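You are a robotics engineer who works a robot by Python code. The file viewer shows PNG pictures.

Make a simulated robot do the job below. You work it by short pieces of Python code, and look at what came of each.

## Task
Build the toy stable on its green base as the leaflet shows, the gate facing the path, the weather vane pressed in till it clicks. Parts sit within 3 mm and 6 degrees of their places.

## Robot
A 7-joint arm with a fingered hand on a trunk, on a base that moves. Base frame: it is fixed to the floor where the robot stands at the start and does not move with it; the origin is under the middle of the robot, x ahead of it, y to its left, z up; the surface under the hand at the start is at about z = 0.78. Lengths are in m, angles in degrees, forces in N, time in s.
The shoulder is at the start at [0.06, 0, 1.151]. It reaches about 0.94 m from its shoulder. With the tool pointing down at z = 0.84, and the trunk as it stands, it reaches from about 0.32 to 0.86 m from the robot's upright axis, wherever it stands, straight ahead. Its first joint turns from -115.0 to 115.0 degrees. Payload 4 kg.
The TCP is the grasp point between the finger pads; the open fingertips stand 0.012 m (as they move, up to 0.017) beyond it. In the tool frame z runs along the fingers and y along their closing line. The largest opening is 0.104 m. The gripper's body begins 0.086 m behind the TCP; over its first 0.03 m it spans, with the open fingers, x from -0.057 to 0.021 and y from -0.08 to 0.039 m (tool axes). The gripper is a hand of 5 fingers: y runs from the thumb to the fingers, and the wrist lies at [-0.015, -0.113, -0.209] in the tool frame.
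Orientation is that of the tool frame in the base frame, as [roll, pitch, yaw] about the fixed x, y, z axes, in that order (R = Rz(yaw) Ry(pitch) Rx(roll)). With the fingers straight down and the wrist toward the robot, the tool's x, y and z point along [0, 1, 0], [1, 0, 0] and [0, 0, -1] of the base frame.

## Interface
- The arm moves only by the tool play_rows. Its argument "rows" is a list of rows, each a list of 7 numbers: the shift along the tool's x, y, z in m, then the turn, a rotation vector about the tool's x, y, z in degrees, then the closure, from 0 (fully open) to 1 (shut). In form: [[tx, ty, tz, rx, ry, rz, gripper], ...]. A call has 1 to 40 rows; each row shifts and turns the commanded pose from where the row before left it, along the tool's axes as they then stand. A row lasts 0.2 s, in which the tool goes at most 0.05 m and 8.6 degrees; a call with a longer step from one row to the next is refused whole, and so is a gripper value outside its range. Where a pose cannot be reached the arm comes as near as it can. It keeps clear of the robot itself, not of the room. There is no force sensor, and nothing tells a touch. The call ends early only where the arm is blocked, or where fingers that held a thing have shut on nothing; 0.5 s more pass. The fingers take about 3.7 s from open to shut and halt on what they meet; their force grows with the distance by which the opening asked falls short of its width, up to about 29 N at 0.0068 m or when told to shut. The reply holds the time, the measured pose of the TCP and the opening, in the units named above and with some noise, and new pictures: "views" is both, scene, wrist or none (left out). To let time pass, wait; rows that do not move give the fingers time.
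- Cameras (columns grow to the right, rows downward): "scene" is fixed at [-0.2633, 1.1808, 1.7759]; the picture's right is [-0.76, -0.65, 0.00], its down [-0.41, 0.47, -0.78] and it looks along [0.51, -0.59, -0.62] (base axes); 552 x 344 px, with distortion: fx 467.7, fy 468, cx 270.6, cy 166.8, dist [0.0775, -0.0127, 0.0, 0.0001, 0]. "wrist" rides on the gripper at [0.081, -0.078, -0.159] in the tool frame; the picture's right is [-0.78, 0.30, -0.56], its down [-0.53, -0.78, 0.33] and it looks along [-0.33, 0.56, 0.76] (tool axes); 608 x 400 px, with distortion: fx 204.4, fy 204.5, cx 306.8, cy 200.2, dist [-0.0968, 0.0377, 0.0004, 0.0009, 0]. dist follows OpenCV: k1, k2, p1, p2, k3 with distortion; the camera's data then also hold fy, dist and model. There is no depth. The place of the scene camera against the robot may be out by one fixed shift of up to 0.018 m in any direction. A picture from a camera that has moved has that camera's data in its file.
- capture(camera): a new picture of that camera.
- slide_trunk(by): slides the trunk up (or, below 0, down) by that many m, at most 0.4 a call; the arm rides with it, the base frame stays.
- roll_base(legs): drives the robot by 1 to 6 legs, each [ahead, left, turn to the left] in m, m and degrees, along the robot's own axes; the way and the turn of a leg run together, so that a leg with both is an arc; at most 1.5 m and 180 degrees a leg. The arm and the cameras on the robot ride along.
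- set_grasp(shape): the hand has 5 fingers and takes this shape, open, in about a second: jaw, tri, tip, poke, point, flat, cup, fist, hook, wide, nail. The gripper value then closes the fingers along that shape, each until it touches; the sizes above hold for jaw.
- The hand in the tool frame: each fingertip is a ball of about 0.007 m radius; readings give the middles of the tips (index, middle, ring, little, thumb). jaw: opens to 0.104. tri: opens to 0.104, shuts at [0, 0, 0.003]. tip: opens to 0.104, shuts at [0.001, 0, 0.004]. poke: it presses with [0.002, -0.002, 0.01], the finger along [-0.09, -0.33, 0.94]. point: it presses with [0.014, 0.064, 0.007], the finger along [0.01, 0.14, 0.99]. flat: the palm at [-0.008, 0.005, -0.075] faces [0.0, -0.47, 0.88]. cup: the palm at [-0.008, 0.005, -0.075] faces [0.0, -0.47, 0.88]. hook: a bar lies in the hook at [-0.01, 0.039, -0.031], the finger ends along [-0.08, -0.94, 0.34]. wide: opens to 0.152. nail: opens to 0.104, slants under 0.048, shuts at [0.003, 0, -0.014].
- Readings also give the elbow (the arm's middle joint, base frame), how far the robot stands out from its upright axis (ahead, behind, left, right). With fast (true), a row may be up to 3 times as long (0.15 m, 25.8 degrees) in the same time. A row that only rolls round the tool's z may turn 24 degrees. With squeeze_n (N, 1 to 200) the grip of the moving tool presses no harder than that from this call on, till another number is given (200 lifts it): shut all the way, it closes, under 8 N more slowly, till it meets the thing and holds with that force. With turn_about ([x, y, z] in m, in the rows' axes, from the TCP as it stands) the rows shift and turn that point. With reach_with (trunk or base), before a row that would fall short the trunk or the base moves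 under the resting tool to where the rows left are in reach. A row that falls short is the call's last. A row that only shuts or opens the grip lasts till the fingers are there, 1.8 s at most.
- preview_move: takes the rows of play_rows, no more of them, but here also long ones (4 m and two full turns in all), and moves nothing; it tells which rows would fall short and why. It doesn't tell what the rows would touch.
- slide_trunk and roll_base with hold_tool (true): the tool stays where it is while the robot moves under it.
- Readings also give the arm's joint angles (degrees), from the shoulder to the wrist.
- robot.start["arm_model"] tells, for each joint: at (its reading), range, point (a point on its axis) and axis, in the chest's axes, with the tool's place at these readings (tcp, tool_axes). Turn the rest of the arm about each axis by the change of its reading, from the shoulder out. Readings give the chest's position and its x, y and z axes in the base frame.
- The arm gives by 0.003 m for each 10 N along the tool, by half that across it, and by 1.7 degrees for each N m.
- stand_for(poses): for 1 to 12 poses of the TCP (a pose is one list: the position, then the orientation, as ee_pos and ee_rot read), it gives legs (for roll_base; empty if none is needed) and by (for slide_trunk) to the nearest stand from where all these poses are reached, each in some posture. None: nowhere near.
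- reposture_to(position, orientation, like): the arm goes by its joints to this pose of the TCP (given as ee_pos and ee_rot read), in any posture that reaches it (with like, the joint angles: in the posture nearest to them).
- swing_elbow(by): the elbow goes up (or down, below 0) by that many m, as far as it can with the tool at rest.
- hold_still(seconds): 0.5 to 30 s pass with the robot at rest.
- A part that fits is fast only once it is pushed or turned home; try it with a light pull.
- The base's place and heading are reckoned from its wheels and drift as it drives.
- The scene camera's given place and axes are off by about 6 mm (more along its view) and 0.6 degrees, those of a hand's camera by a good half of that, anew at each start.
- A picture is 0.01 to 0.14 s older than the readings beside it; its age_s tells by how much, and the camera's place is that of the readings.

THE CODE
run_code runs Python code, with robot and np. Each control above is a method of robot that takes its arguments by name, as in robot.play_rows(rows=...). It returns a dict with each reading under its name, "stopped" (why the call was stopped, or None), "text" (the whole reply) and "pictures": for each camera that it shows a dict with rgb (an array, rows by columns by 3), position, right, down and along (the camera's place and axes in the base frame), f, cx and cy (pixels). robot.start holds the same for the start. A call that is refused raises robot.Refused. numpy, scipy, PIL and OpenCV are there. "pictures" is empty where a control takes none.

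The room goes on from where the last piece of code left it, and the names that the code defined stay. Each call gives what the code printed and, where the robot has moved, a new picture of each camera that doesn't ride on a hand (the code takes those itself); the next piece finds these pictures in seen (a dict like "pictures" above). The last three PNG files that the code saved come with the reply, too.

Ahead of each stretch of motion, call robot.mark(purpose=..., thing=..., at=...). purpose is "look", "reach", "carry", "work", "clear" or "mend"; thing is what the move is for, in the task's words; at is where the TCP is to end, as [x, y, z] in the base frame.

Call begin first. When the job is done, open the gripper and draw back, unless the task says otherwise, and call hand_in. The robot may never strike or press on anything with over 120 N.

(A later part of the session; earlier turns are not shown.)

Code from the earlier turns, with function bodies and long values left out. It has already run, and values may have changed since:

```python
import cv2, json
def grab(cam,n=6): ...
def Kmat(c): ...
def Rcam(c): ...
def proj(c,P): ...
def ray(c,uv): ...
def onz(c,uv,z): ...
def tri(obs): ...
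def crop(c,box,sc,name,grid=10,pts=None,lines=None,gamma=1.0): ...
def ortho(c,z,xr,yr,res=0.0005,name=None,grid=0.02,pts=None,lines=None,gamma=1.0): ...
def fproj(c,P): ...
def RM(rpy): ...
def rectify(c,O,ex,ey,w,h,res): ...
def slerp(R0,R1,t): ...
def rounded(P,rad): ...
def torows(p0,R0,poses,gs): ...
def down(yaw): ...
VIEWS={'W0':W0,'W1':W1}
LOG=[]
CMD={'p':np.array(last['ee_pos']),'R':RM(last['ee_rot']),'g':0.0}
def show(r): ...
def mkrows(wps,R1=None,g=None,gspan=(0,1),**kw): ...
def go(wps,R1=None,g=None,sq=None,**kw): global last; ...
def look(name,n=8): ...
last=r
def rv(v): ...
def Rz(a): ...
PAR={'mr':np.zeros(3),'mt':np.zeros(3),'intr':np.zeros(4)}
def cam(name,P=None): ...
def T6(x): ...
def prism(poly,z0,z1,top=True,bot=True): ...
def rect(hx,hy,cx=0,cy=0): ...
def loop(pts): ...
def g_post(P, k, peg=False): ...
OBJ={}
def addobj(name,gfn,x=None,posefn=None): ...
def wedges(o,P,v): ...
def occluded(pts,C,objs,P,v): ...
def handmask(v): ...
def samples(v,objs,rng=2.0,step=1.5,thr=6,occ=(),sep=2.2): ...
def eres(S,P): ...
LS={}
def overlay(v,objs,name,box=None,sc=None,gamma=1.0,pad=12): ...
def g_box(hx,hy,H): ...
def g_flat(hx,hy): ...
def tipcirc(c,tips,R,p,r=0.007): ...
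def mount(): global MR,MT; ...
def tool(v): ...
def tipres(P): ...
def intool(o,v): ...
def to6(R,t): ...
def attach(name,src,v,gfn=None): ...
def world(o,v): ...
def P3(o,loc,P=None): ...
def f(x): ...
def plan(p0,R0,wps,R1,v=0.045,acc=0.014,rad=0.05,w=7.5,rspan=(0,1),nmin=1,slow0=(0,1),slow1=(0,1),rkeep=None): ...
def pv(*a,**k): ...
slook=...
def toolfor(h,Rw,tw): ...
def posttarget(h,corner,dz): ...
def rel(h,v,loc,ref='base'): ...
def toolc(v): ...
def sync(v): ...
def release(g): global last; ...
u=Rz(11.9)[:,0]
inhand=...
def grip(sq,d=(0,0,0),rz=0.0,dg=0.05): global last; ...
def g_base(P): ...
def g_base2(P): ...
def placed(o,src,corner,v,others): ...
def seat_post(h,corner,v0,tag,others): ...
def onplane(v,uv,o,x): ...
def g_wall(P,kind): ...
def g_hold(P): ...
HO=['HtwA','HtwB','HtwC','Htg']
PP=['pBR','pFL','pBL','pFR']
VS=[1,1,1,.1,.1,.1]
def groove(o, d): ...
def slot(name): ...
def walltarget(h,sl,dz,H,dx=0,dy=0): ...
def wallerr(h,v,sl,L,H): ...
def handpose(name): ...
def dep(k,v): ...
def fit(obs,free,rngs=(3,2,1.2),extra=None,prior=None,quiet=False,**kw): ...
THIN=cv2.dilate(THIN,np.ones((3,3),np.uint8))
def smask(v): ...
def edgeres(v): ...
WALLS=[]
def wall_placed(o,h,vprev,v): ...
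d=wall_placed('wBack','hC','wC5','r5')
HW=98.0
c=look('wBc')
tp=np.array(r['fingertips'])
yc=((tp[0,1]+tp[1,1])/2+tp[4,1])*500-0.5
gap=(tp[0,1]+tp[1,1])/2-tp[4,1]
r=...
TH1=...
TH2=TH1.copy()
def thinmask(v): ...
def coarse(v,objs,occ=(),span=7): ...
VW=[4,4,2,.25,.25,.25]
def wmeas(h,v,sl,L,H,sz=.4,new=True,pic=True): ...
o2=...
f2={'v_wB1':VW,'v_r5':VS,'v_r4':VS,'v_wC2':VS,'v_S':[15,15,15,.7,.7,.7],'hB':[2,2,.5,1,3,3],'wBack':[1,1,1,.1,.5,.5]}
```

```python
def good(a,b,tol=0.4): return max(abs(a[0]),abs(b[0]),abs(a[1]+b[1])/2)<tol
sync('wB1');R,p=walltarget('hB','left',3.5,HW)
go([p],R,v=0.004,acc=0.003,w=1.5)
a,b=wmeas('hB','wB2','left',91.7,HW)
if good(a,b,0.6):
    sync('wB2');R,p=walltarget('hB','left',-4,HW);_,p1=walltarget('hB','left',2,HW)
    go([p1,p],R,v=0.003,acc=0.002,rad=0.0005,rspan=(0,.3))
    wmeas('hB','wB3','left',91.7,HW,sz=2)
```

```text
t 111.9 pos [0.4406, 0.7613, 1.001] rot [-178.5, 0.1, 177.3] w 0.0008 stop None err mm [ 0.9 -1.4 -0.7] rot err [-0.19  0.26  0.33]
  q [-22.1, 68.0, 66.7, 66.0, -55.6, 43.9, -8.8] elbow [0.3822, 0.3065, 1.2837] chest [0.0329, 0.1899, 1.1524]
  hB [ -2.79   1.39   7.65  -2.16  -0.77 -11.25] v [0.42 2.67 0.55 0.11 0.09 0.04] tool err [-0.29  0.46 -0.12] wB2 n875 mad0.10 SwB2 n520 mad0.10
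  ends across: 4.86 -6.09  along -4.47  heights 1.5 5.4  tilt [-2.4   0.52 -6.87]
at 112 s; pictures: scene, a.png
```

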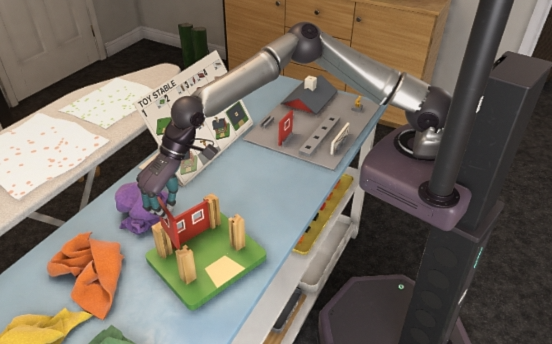

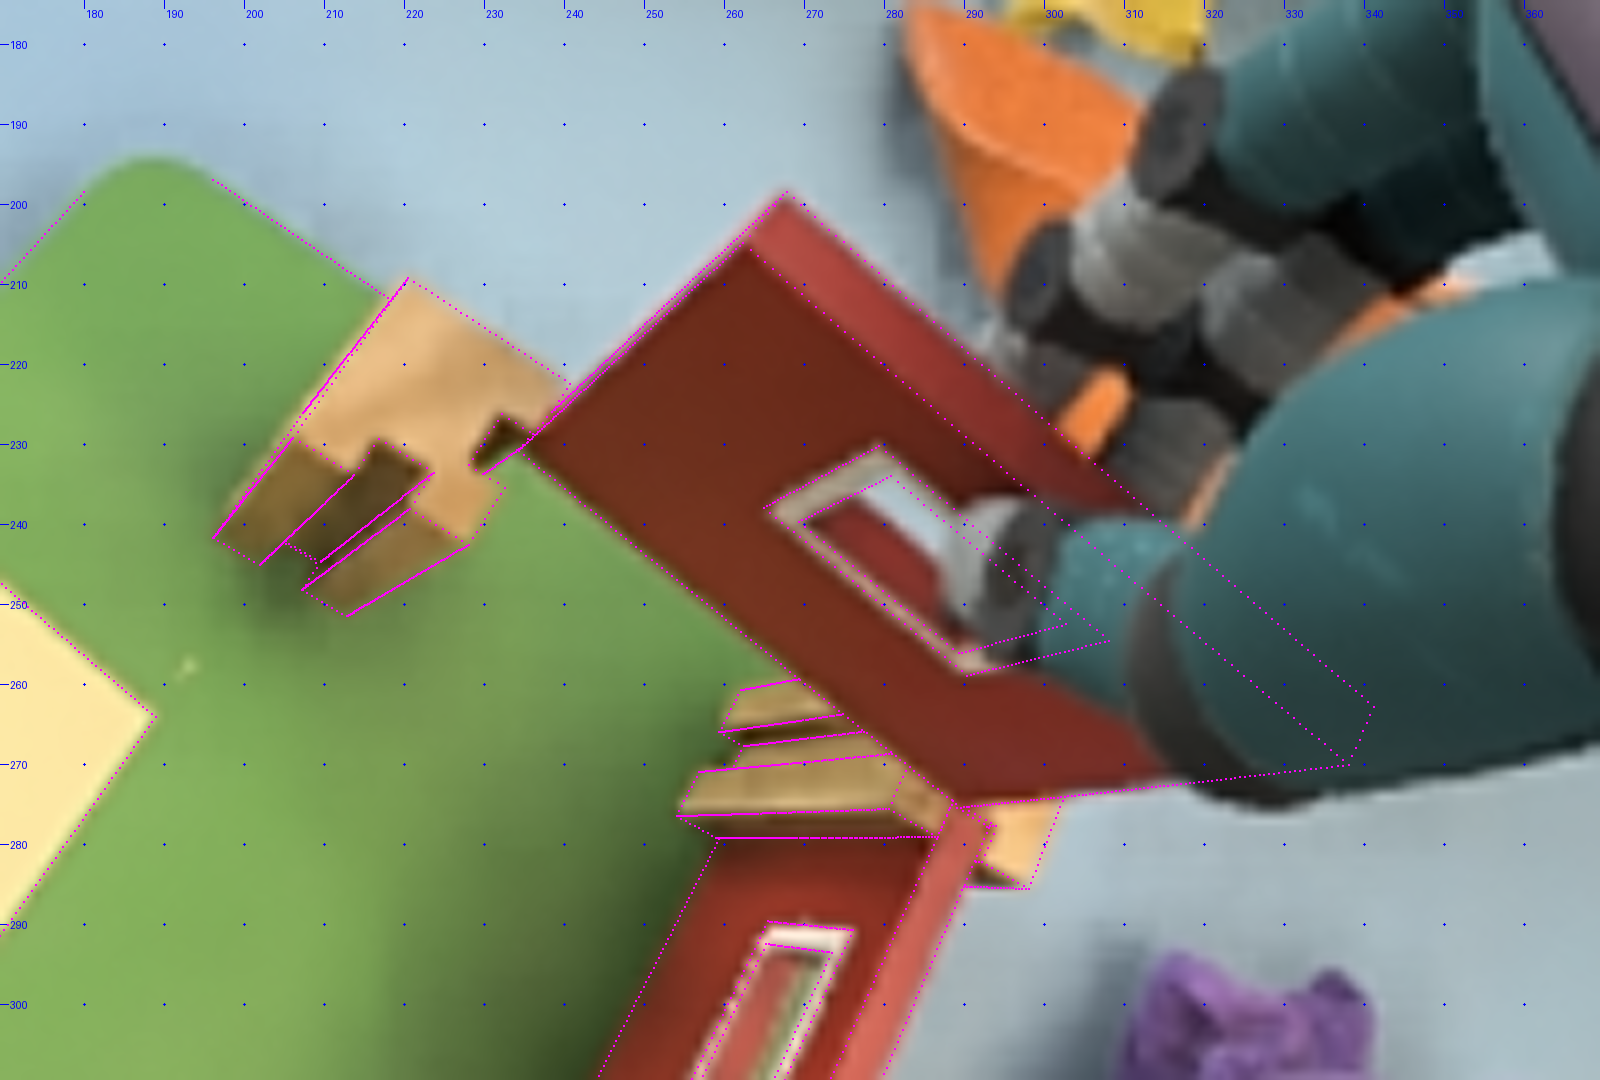

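```python
for c_,r_ in LOG[-4:]:print(r_['time'],r_['width'],r_['fingertips'])
print(last['text'])
a,b=wmeas('hB','wB2b','left',91.7,HW)
crop(VIEWS['wB1'],(270,170,370,290),7,'b.png',gamma=0.7);crop(VIEWS['wB2b'],(270,170,370,290),7,'c.png',gamma=0.7)
```

```text
101.8 0.0357 [[0.0086, 0.025, 0.0037], [-0.0092, 0.0254, 0.0037], [-0.0252, -0.0074, -0.0544], [-0.0357, -0.0076, -0.0625], [-0.0004, -0.025, 0.002]]
104.3 0.0009 [[0.0091, 0.0075, 0.0036], [-0.0085, 0.008, 0.004], [-0.0255, -0.0075, -0.0627], [-0.0363, -0.008, -0.0667], [0.0, -0.0107, 0.003]]
110.7 0.0003 [[0.0091, 0.0075, 0.0036], [-0.0063, 0.0063, 0.0038], [-0.0242, -0.0037, -0.0651], [-0.0367, -0.0048, -0.0701], [0.0013, -0.0106, 0.003]]
111.9 0.0008 [[0.0085, 0.0088, 0.005], [-0.01, 0.0046, 0.0028], [-0.0242, -0.0037, -0.0651], [-0.0367, -0.0048, -0.0701], [0.0017, -0.0109, 0.0043]]
time: 111.9
ee_pos: [0.4406, 0.7613, 1.001]
ee_rot: [-178.5, 0.1, 177.3]
width: 0.0008
shape: tri
fingertips: [[0.0085, 0.0088, 0.005], [-0.01, 0.0046, 0.0028], [-0.0242, -0.0037, -0.0651], [-0.0367, -0.0048, -0.0701], [0.0017, -0.0109, 0.0043]]
joint angles: [-22.1, 68.0, 66.7, 66.0, -55.6, 43.9, -8.8]
elbow: [0.3822, 0.3065, 1.2837]
joints allow a turn about the tool's z of: [120.0, -50.0]
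trunk travel left (down, up): [-0.731, 0.259]
robot x, y, heading: [0.0219, 0.1847, -0.1]
stands out: [0.484, 0.276, 0.622, 0.276]
chest position: [0.0329, 0.1899, 1.1524]
chest axes: [[0.9999, 0.0016, -0.0111], [-0.0016, 1.0, -0.0037], [0.0111, 0.0037, 0.9999]]
  hB [ -2.73   1.44   7.59  -2.28  -0.73 -11.28] v [0.41 2.69 0.54 0.11 0.08 0.04] tool err [-0.29  0.47 -0.12] wB2b n875 mad0.10 SwB2b n520 mad0.10
  ends across: 4.90 -6.10  along -4.63  heights 1.3 5.5  tilt [-2.53  0.55 -6.91]
at 112 s; pictures: a.png, b.png, c.png
```

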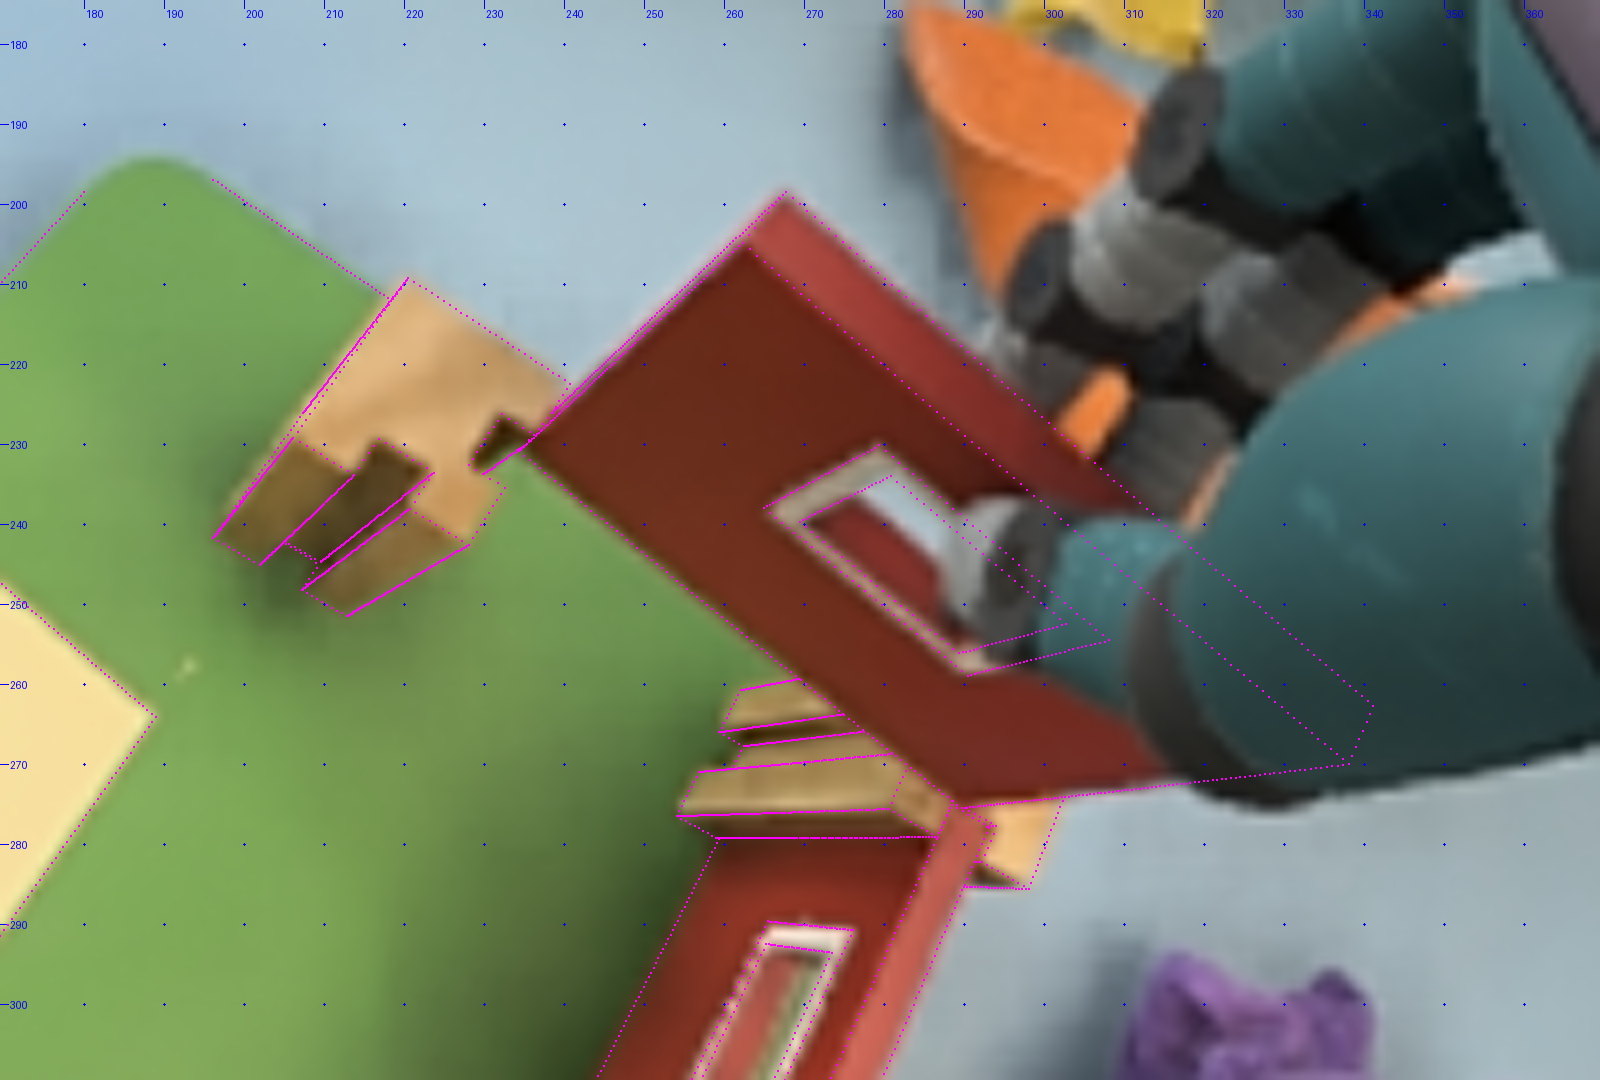

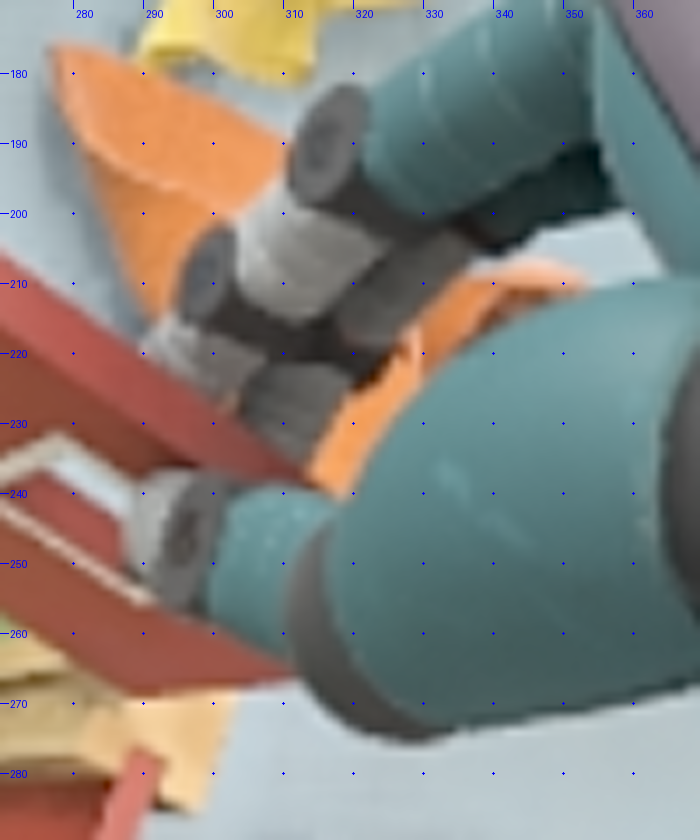

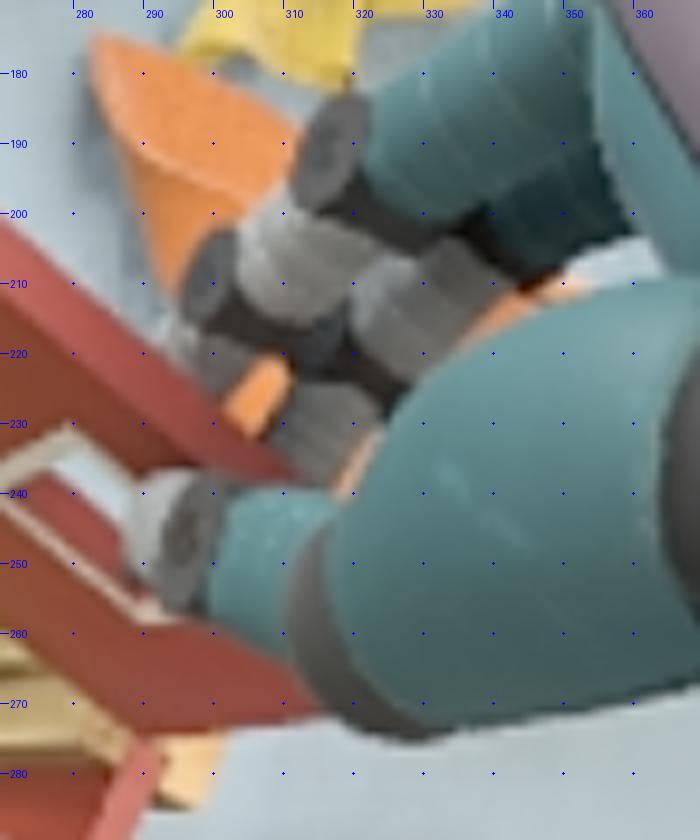

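```python
sync('wB2b');R,p=walltarget('hB','left',4,HW);h0=PAR['hB'].copy()
r=go([p],R,v=0.004,acc=0.003,w=2.0);print(r['fingertips'])
a,b=wmeas('hB','wB3','left',91.7,HW)
```

```text
t 113.2 pos [0.4401, 0.7604, 1.0023] rot [-178.8, -2.3, -175.9] w 0.0015 stop None err mm [ 1.7 -2.7  0. ] rot err [-0.47 -0.02 -0.01]
  q [-21.4, 71.9, 71.4, 61.7, -51.7, 49.1, -20.5] elbow [0.3888, 0.3068, 1.2597] chest [0.0329, 0.19, 1.1524]
[[0.0099, 0.0083, 0.005], [-0.0076, 0.0054, 0.0032], [-0.0242, -0.0037, -0.0651], [-0.0367, -0.0048, -0.0701], [0.0017, -0.0109, 0.0043]]
  hB [-2.58  1.92  7.7  -1.49 -1.95 -9.26] v [ 0.91  3.76 -0.53  0.04  0.15  0.01] tool err [ 0.79 -0.32 -0.24] wB3 n939 mad0.10 SwB3 n515 mad0.10
  ends across: -0.58 2.53  along 1.38  heights 4.7 3.1  tilt [ 1.   -0.63  1.94]
at 113 s; pictures: scene, a.png
```

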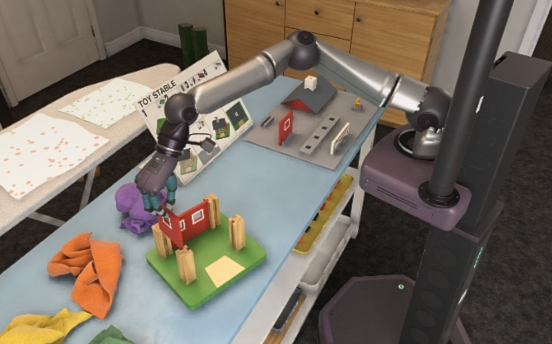

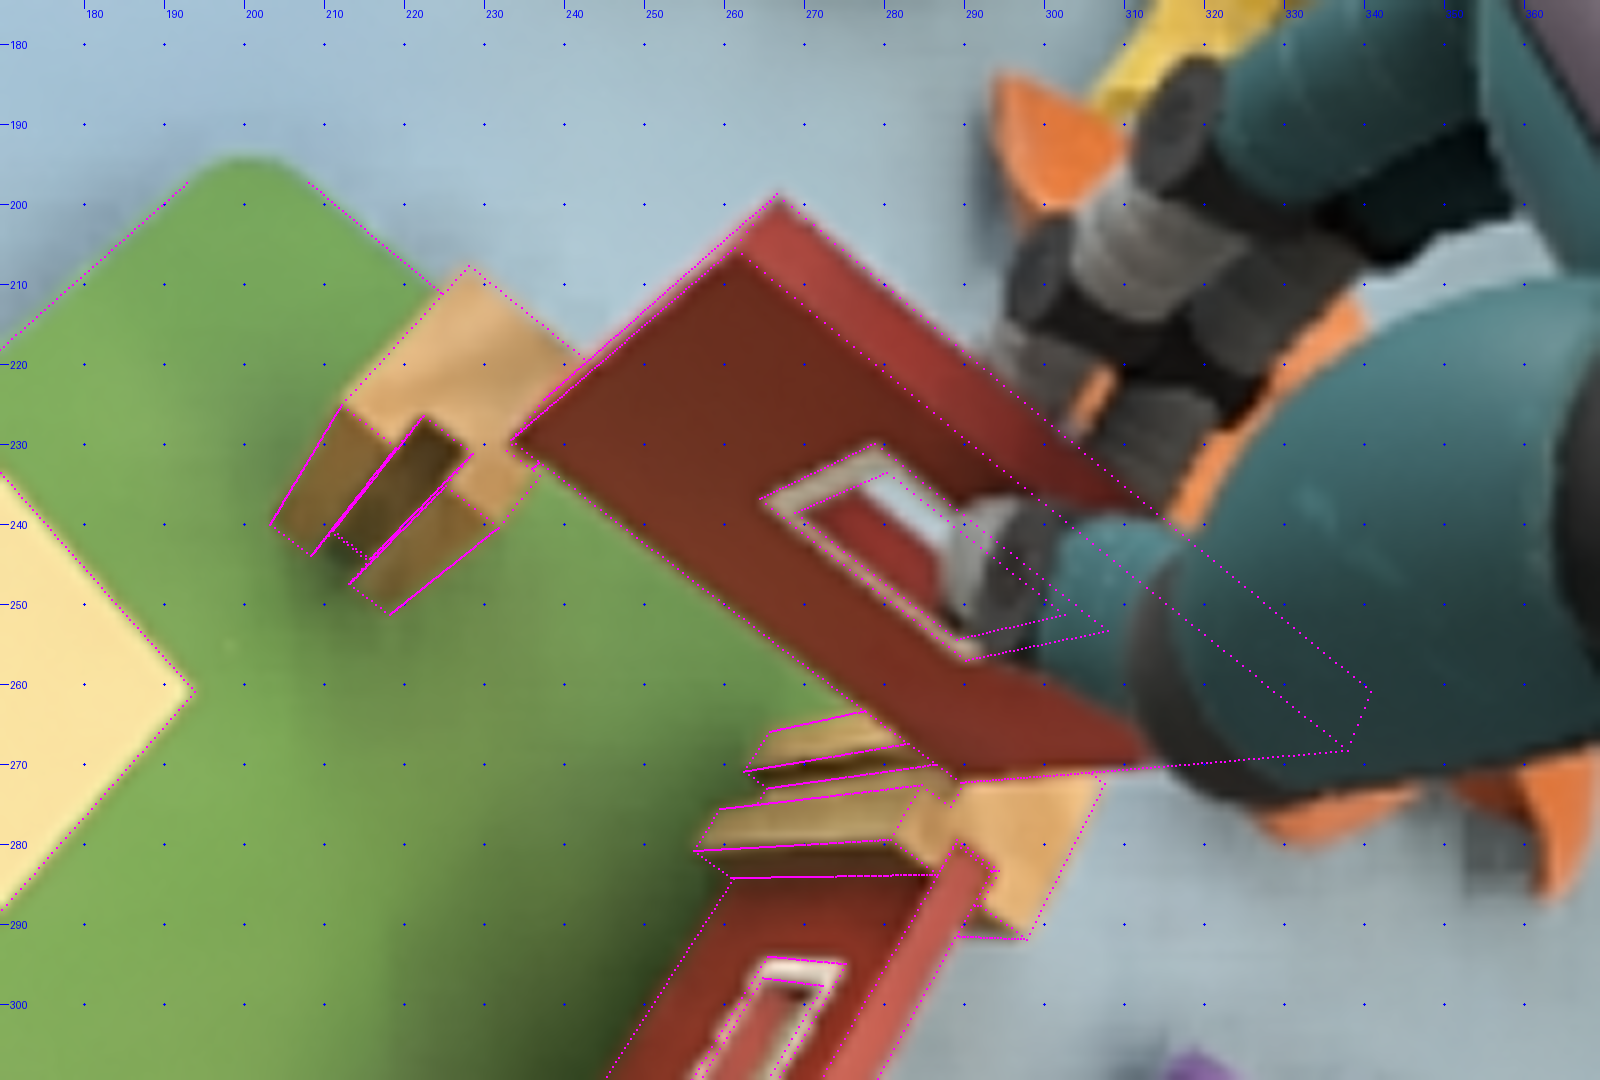

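```python
for i in range(3):
    last=robot.hold_still(seconds=0.5);print(last['time'],last['width'],np.array(last['fingertips'])[[0,1,4]].tolist())
    a,b=wmeas('hB','wB4_%d'%i,'left',91.7,HW,pic=False)
```

```text
113.7 0.0014 [[0.0104, 0.008, 0.0031], [-0.0076, 0.0054, 0.0032], [0.0004, -0.0112, 0.0031]]
  hB [-2.73  1.55  7.68 -0.5  -2.24 -8.16] v [ 0.87  3.49 -0.48  0.08  0.14  0.03] tool err [ 0.61 -0.36 -0.05] wB4_0 n930 mad0.10 SwB4_0 n516 mad0.10
  ends across: -1.40 3.49  along 2.93  heights 5.7 2.5  tilt [ 2.03 -0.76  3.04]
114.2 0.0014 [[0.0104, 0.008, 0.0031], [-0.0076, 0.0054, 0.0032], [0.0004, -0.0112, 0.0031]]
  hB [-2.66  1.7   7.71 -0.49 -2.32 -6.4 ] v [ 0.93  3.52 -0.45  0.07  0.16  0.03] tool err [ 0.69 -0.36 -0.03] wB4_1 n946 mad0.10 SwB4_1 n513 mad0.10
  ends across: -2.63 5.05  along 3.05  heights 5.8 2.6  tilt [ 2.05 -0.83  4.79]
114.7 0.0014 [[0.0104, 0.008, 0.0031], [-0.0076, 0.0054, 0.0032], [0.0004, -0.0112, 0.0031]]
  hB [-2.7   1.71  7.75 -0.48 -2.34 -6.39] v [ 0.91  3.54 -0.46  0.07  0.16  0.04] tool err [ 0.67 -0.35 -0.04] wB4_2 n944 mad0.10 SwB4_2 n515 mad0.10
  ends across: -2.64 5.06  along 3.09  heights 5.8 2.6  tilt [ 2.06 -0.84  4.81]
at 115 s; pictures: scene
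```

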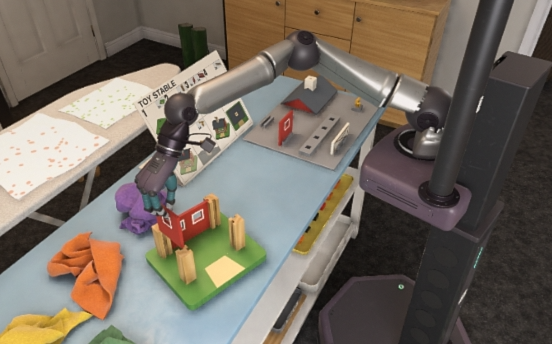

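```python
for i in range(3,5):
    last=robot.hold_still(seconds=1.0);print(last['time'],last['width'],np.array(last['fingertips'])[[0,1,4]].tolist())
    a,b=wmeas('hB','wB4_%d'%i,'left',91.7,HW,pic=False)
```

```text
115.7 0.0014 [[0.0104, 0.008, 0.0031], [-0.0076, 0.0054, 0.0032], [0.0004, -0.0112, 0.0031]]
  hB [-2.7   1.71  7.79 -0.51 -2.33 -6.39] v [ 0.85  3.55 -0.43  0.07  0.15  0.04] tool err [ 0.62 -0.33 -0.  ] wB4_3 n943 mad0.10 SwB4_3 n512 mad0.10
  ends across: -2.64 5.07  along 3.08  heights 5.8 2.7  tilt [ 2.02 -0.84  4.81]
116.7 0.0014 [[0.0104, 0.008, 0.0031], [-0.0108, 0.0057, 0.0038], [-0.0008, -0.0101, 0.004]]
  hB [-2.57  0.    7.83 -0.71 -1.3  -4.45] v [ 0.86  3.56 -0.45  0.07  0.15  0.03] tool err [ 0.64 -0.34 -0.02] wB4_4 n968 mad0.10 SwB4_4 n520 mad0.10
  ends across: -5.40 5.40  along 0.73  heights 5.5 2.9  tilt [1.63 0.14 6.77]
at 117 s; pictures: scene
```

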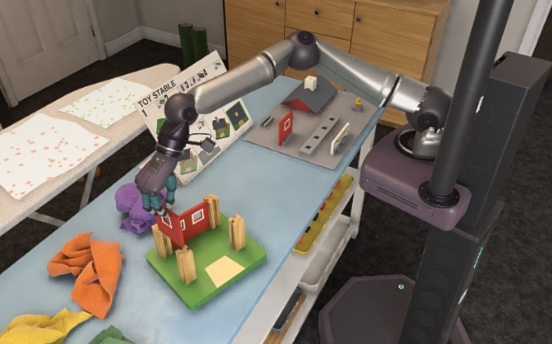

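```python
sync('wB4_4');R,p=walltarget('hB','left',5,HW)
r=go([p],R,v=0.004,acc=0.003,w=1.2,sq=200);print(np.array(last['fingertips'])[[0,1,4]].tolist())
a,b=wmeas('hB','wB5','left',91.7,HW,pic=False)
for i in range(2):
    last=robot.hold_still(seconds=1.2);print(last['time'],last['width'],np.array(last['fingertips'])[[0,1,4]].tolist())
    a,b=wmeas('hB','wB5_%d'%i,'left',91.7,HW)
```

```text
t 118.4 pos [0.4374, 0.7606, 1.0021] rot [-178.9, -0.8, 177.3] w 0.0002 stop None err mm [-0.1 -2.2 -1. ] rot err [ 0.2   0.08 -0.01]
  q [-21.5, 68.5, 67.9, 66.1, -55.5, 44.3, -9.0] elbow [0.3826, 0.307, 1.2817] chest [0.0328, 0.1899, 1.1521]
[[0.0082, 0.0068, 0.0036], [-0.0093, 0.0058, 0.0036], [-0.0008, -0.0101, 0.004]]
  hB [-2.86  0.3   7.77 -1.73 -0.39 -0.1 ] v [0.77 2.24 0.16 0.07 0.18 0.06] tool err [-0.35 -0.29 -0.  ] wB5 n895 mad0.10 SwB5 n514 mad0.10
  ends across: -5.26 1.79  along -1.05  heights 4.2 5.7  tilt [-0.94  0.62  4.4 ]
119.6 0.0002 [[0.0085, 0.0066, 0.0035], [-0.0093, 0.0058, 0.0036], [-0.0008, -0.0101, 0.004]]
  hB [-2.78  0.27  7.79 -1.84 -0.24 -0.95] v [0.78 2.52 0.14 0.05 0.2  0.03] tool err [-0.28 -0.16  0.03] wB5_0 n884 mad0.10 SwB5_0 n519 mad0.10
  ends across: -4.60 1.05  along -1.29  heights 4.2 5.8  tilt [-1.04  0.77  3.52]
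120.8 0.0002 [[0.0085, 0.0066, 0.0035], [-0.0093, 0.0058, 0.0036], [-0.0008, -0.0101, 0.004]]
  hB [-2.79  0.27  7.81 -1.84 -0.24 -0.95] v [0.77 2.49 0.12 0.05 0.2  0.04] tool err [-0.28 -0.17  0.03] wB5_1 n887 mad0.10 SwB5_1 n519 mad0.10
  ends across: -4.60 1.05  along -1.30  heights 4.2 5.8  tilt [-1.04  0.77  3.52]
at 121 s; pictures: scene, a.png
```

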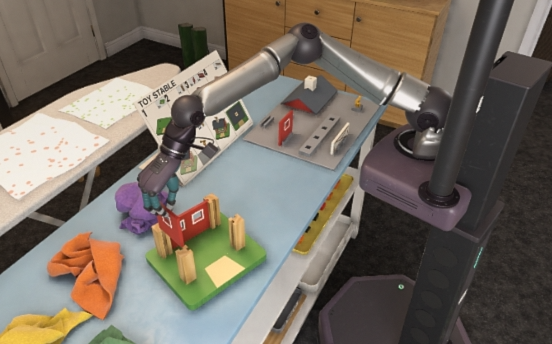

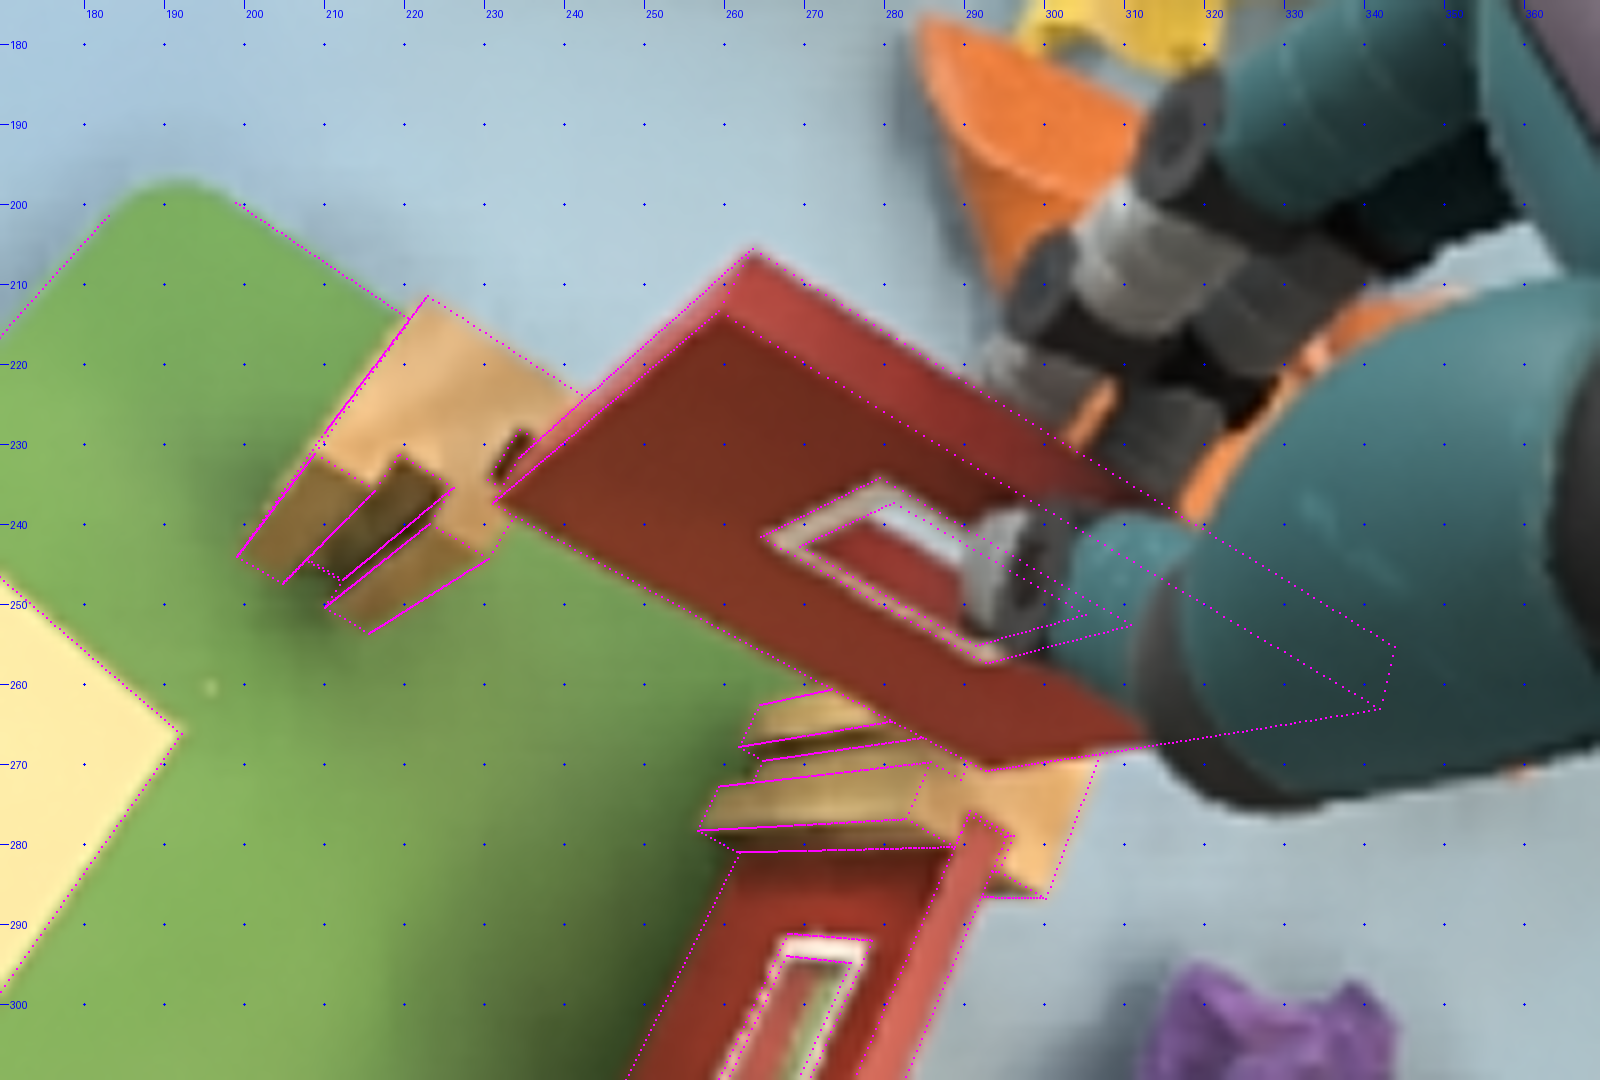

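```python
def start_in(h,v,sl,L,H,tag):
    sync(v);R,p=walltarget(h,sl,2.5,H)
    go([p],R,v=0.005,acc=0.004,w=2.0);v=tag+'a'
    a,b=wmeas(h,v,sl,L,H)
    if not good(a,b,0.9):return None
    z=min(a[2],b[2]);sync(v);R,p=walltarget(h,sl,-4.5,H);_,p1=walltarget(h,sl,max(1.5,z-1),H)
    go([p1,p],R,v=0.004,acc=0.003,rad=0.0005,rspan=(0,.15),slow0=(0.0015,0.0015));v=tag+'b'
    wmeas(h,v,sl,L,H,sz=2);return v
vv_=start_in('hB','wB5_1','left',91.7,HW,'wB6');print(np.array(last['fingertips'])[[0,1,4]].tolist())
```

```text
t 121.8 pos [0.438, 0.7627, 1.0014] rot [-179.9, -1.7, 174.0] w 0.0002 stop None err mm [ 0.2 -0.4  0.8] rot err [ 0.13 -0.16  0.19]
  q [-21.3, 67.6, 66.3, 67.6, -55.9, 41.6, -4.5] elbow [0.3821, 0.3062, 1.2829] chest [0.0328, 0.1899, 1.1521]
  hB [-2.79  0.35  7.86 -2.02 -0.23 -0.98] v [-0.58  2.9  -0.77  0.06  0.04  0.09] tool err [0.18 0.43 0.38] wB6a n889 mad0.10 SwB6a n520 mad0.10
  ends across: 0.39 0.77  along -0.54  heights 2.7 3.2  tilt [-0.29 -0.09  0.23]
t 122.9 pos [0.4381, 0.7612, 0.9937] rot [-179.7, -1.8, 173.5] w 0.0001 stop None err mm [ 0.2 -1.9  0.1] rot err [-0.09 -0.21 -0.33]
  q [-21.4, 67.9, 65.5, 68.0, -56.2, 40.6, -3.6] elbow [0.3821, 0.3055, 1.2844] chest [0.0328, 0.1899, 1.1521]
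  hB [-2.84  0.57  7.72 -1.87 -0.5  -1.27] v [1.75 1.78 0.24 0.09 0.1  0.09] tool err [ 0.19 -0.33 -0.04] wB6b n873 mad0.10 SwB6b n511 mad0.10
  ends across: 0.74 -0.36  along 0.09  heights -4.7 -4.7  tilt [ 0.03 -0.32 -0.69]
[[0.009, 0.0063, 0.0044], [-0.0093, 0.0058, 0.0036], [-0.0008, -0.0101, 0.004]]
at 123 s; pictures: scene, a.png
```

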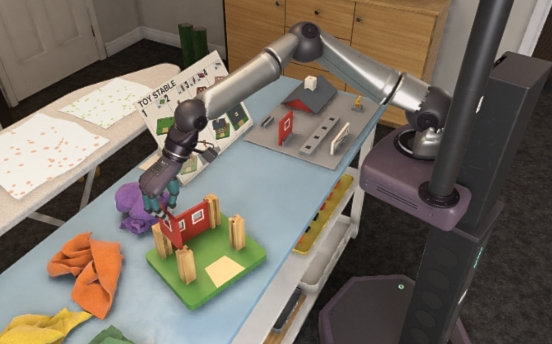

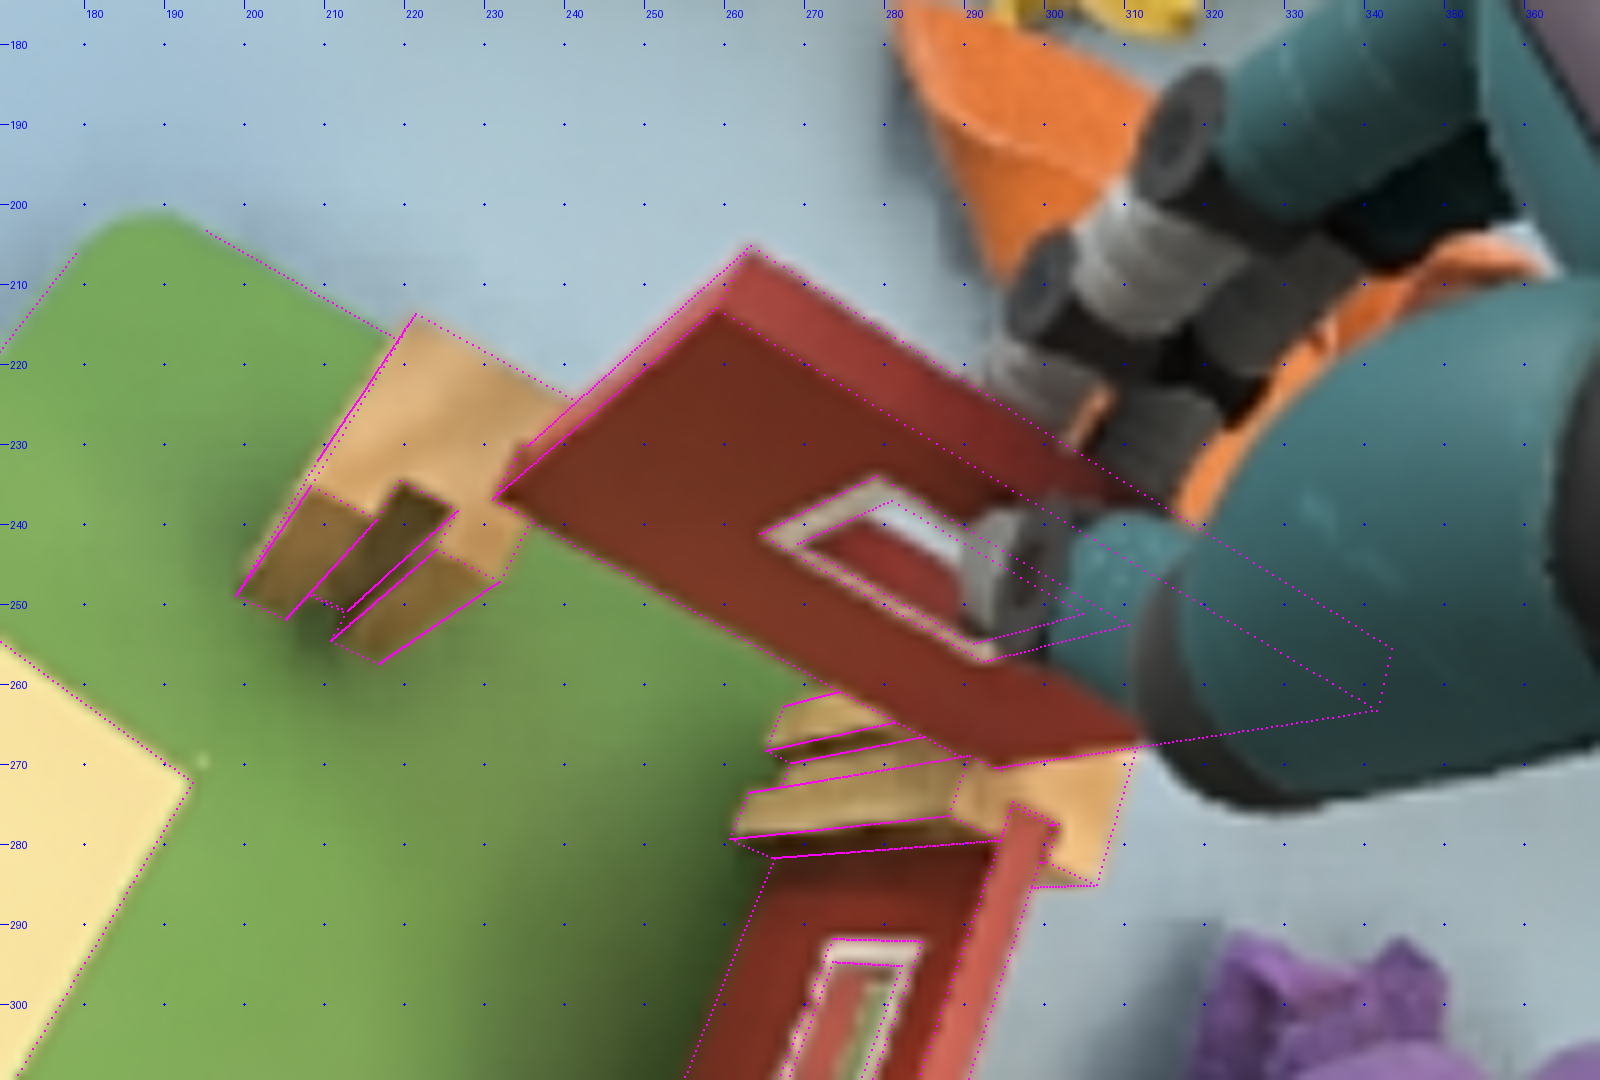

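```python
sync('wB6b');R,p=walltarget('hB','left',-100.2,HW)
go([p],R,v=0.011,acc=0.003,slow1=(0.005,0.004),rspan=(0,.15))
a,b=wmeas('hB','wB7','left',91.7,HW,sz=2)
overlay('wB7',['hB','base']+PP+WALLS,'a.png',box=(130,150,450,400),sc=5)
```

```text
t 125.7 pos [0.4389, 0.7609, 0.8989] rot [-179.6, -2.1, 174.0] w 0.0003 stop None err mm [ 0.8 -2.2  0.9] rot err [ 0.13  0.22 -0.13]
  q [-22.8, 76.1, 60.7, 67.6, -60.5, 32.9, -4.0] elbow [0.393, 0.3204, 1.2344] chest [0.0328, 0.1899, 1.1524]
  hB [-3.14  0.53  8.21 -2.1  -0.64 -2.15] v [ 2.09  1.53 -0.04  0.09  0.23  0.12] tool err [ 0.4  -0.13  1.24] wB7 n951 mad0.20 SwB7 n415 mad0.10
  ends across: 0.67 -0.71  along -0.21  heights -98.3 -98.6  tilt [ 0.19 -0.21 -0.86]
at 126 s; pictures: scene, a.png
```

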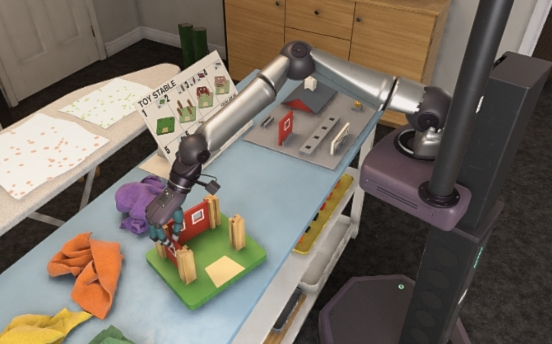

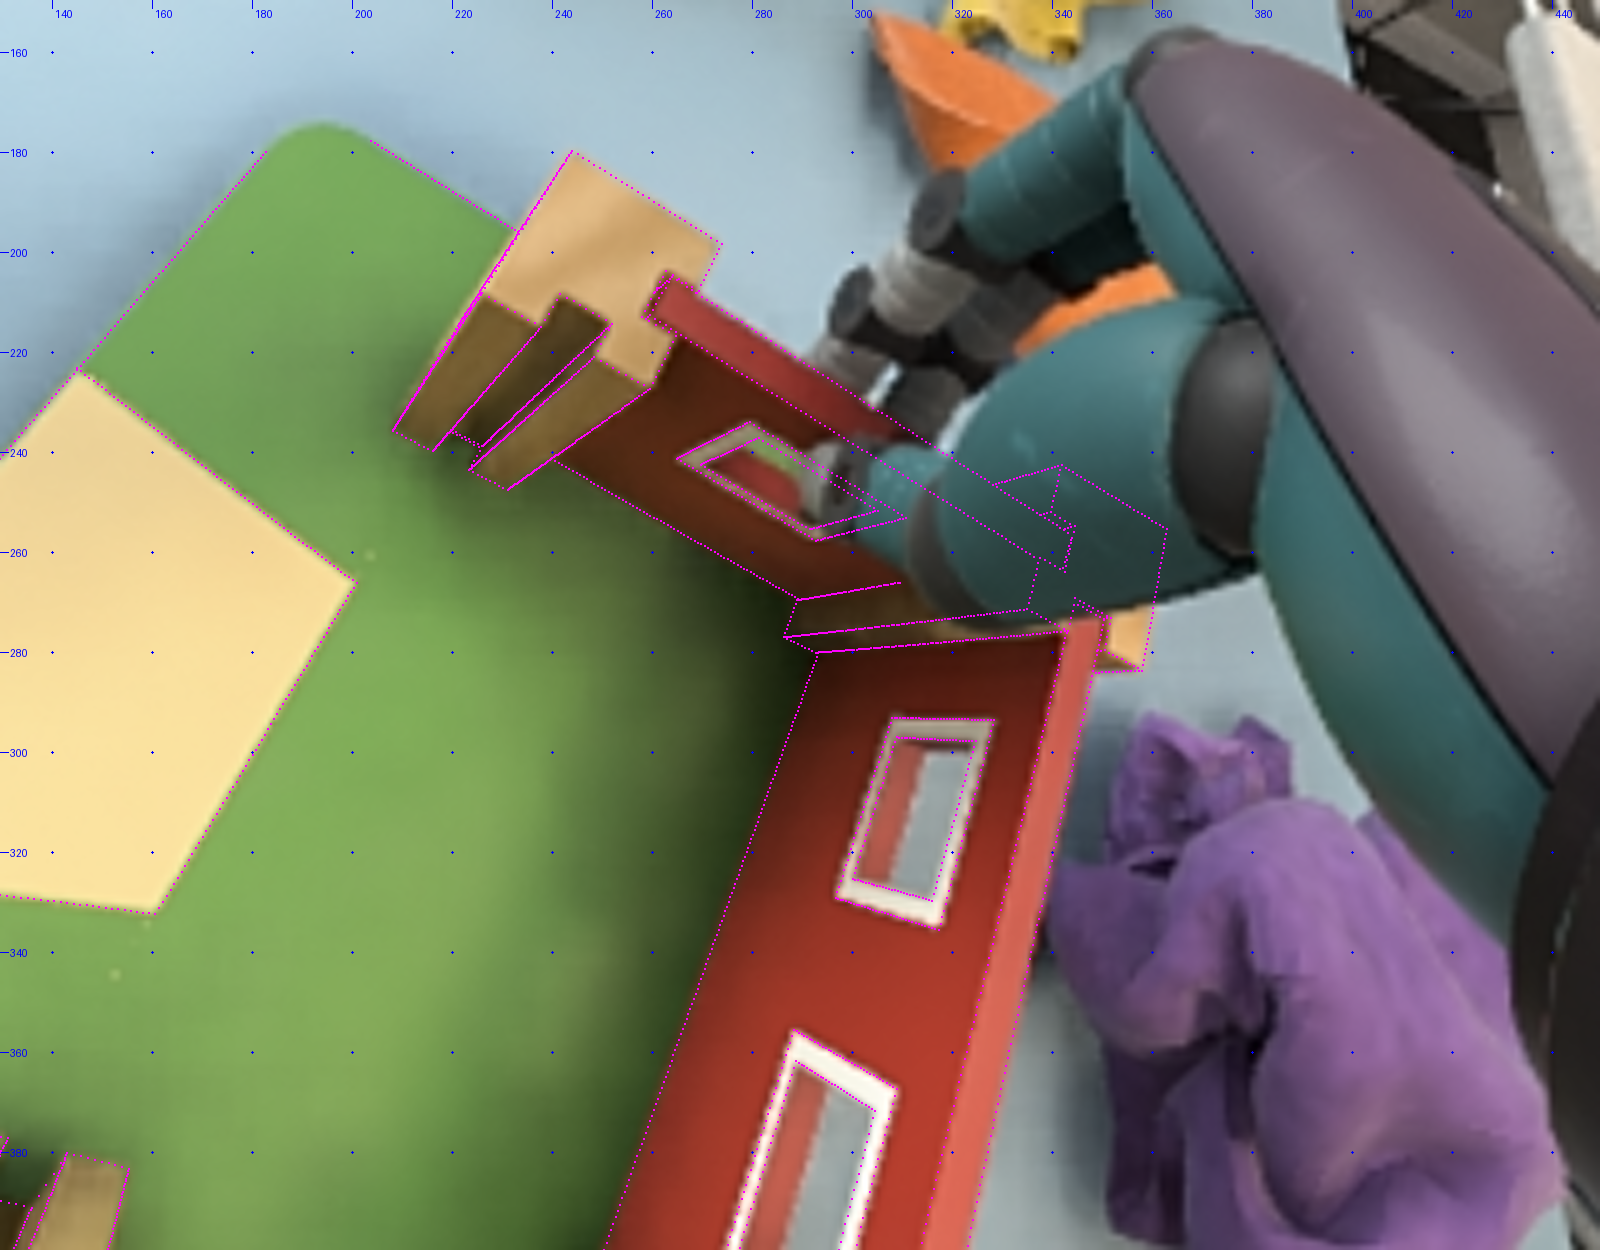

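```python
def wall_placed(o,h,vprev,v):
    addobj(o,OBJ[h][0],world(h,vprev));look(v);slook('S'+v,v);coarse(v,['base']+PP+WALLS,[o]);smask('S'+v)
    f={'v_'+v:VW,o:[1,1,1,.3,.5,.5]}
    fit({v:(['base',o]+PP+WALLS,()),'S'+v:(['base',o]+PP+WALLS,())},f,rngs=(2.5,1.5,1),quiet=True);WALLS.append(o)
    d=rel(o,v,(0,0,0));print(o,'top rel base',d,'mad',np.median(np.abs(eres(LS[v],PAR))))
    overlay(v,['base']+PP+WALLS,'b.png',box=(100,130,470,400),sc=4);return d
robot.mark(purpose='clear',thing='left side wall',at=[float(x) for x in CMD['p']+[0,0,0.06]])
release(0.68)
d=wall_placed('wLeft','hB','wB7','r6')
if abs(d[2]-98.8)<2:
    sync('r6');CMD['p']=CMD['p']-[0.001,0.0025,0];tg_=PAR['twA'][:3]/1000+0.003*u;tg_[2]-=0.006
    robot.mark(purpose='reach',thing='second side wall',at=[float(x) for x in tg_])
    a=([CMD['p']+[0,0,0.07],tg_+[0,0,0.075],tg_],down(103),0.65);k=dict(rad=0.04,slow0=(0.015,0.012),slow1=(0.025,0.012),rkeep=(0.04,0.05),gspan=(0.3,0.4))
    if pv(*a,**k):
        go(*a,**k);c=look('wAg');coarse('wAg',['twA','tg','tray'],HO,4)
        fit({'wAg':(['twA','tg','tray'],HO)},{'v_wAg':VS},rngs=(2,1.2,1))
        print(inhand('twA','wAg'));overlay('wAg',['twA','tg'],'a.png',box=(130,130,480,400),sc=4)
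```

```text
t 127.4 pos [0.4392, 0.7611, 0.8984] rot [-179.5, -2.1, 174.0] w 0.0339 stop None err mm [ 1.1 -2.   0.4] rot err [ 0.03  0.23 -0.12]
  q [-22.9, 76.2, 60.6, 67.6, -60.6, 32.8, -3.9] elbow [0.3934, 0.3162, 1.2336] chest [0.0328, 0.1899, 1.1524]
wLeft top rel base [ 0.37 80.11 99.21  0.2   0.13 88.84] mad 0.1870210012501916
23 rows: every row is in reach

t 132.5 pos [0.6014, 0.1245, 0.8887] rot [179.8, 0.3, 103.2] w 0.0359 stop None err mm [ 0.8 -1.1  2.9] rot err [-0.25 -0.26  0.2 ]
  q [30.7, 45.4, 20.2, 106.8, -59.4, -6.1, 27.1] elbow [0.2934, 0.058, 1.3954] chest [0.0322, 0.1882, 1.1521]
wAg n238 mad0.11
  v_wAg [ 1.38  0.49  0.16 -0.   -0.04  0.11] sd [0.29 0.28 0.48 0.07 0.07 0.06]
[-3.7   1.74  2.34  0.41  0.31 -1.24]
at 132 s; pictures: scene, b.png, a.png
```

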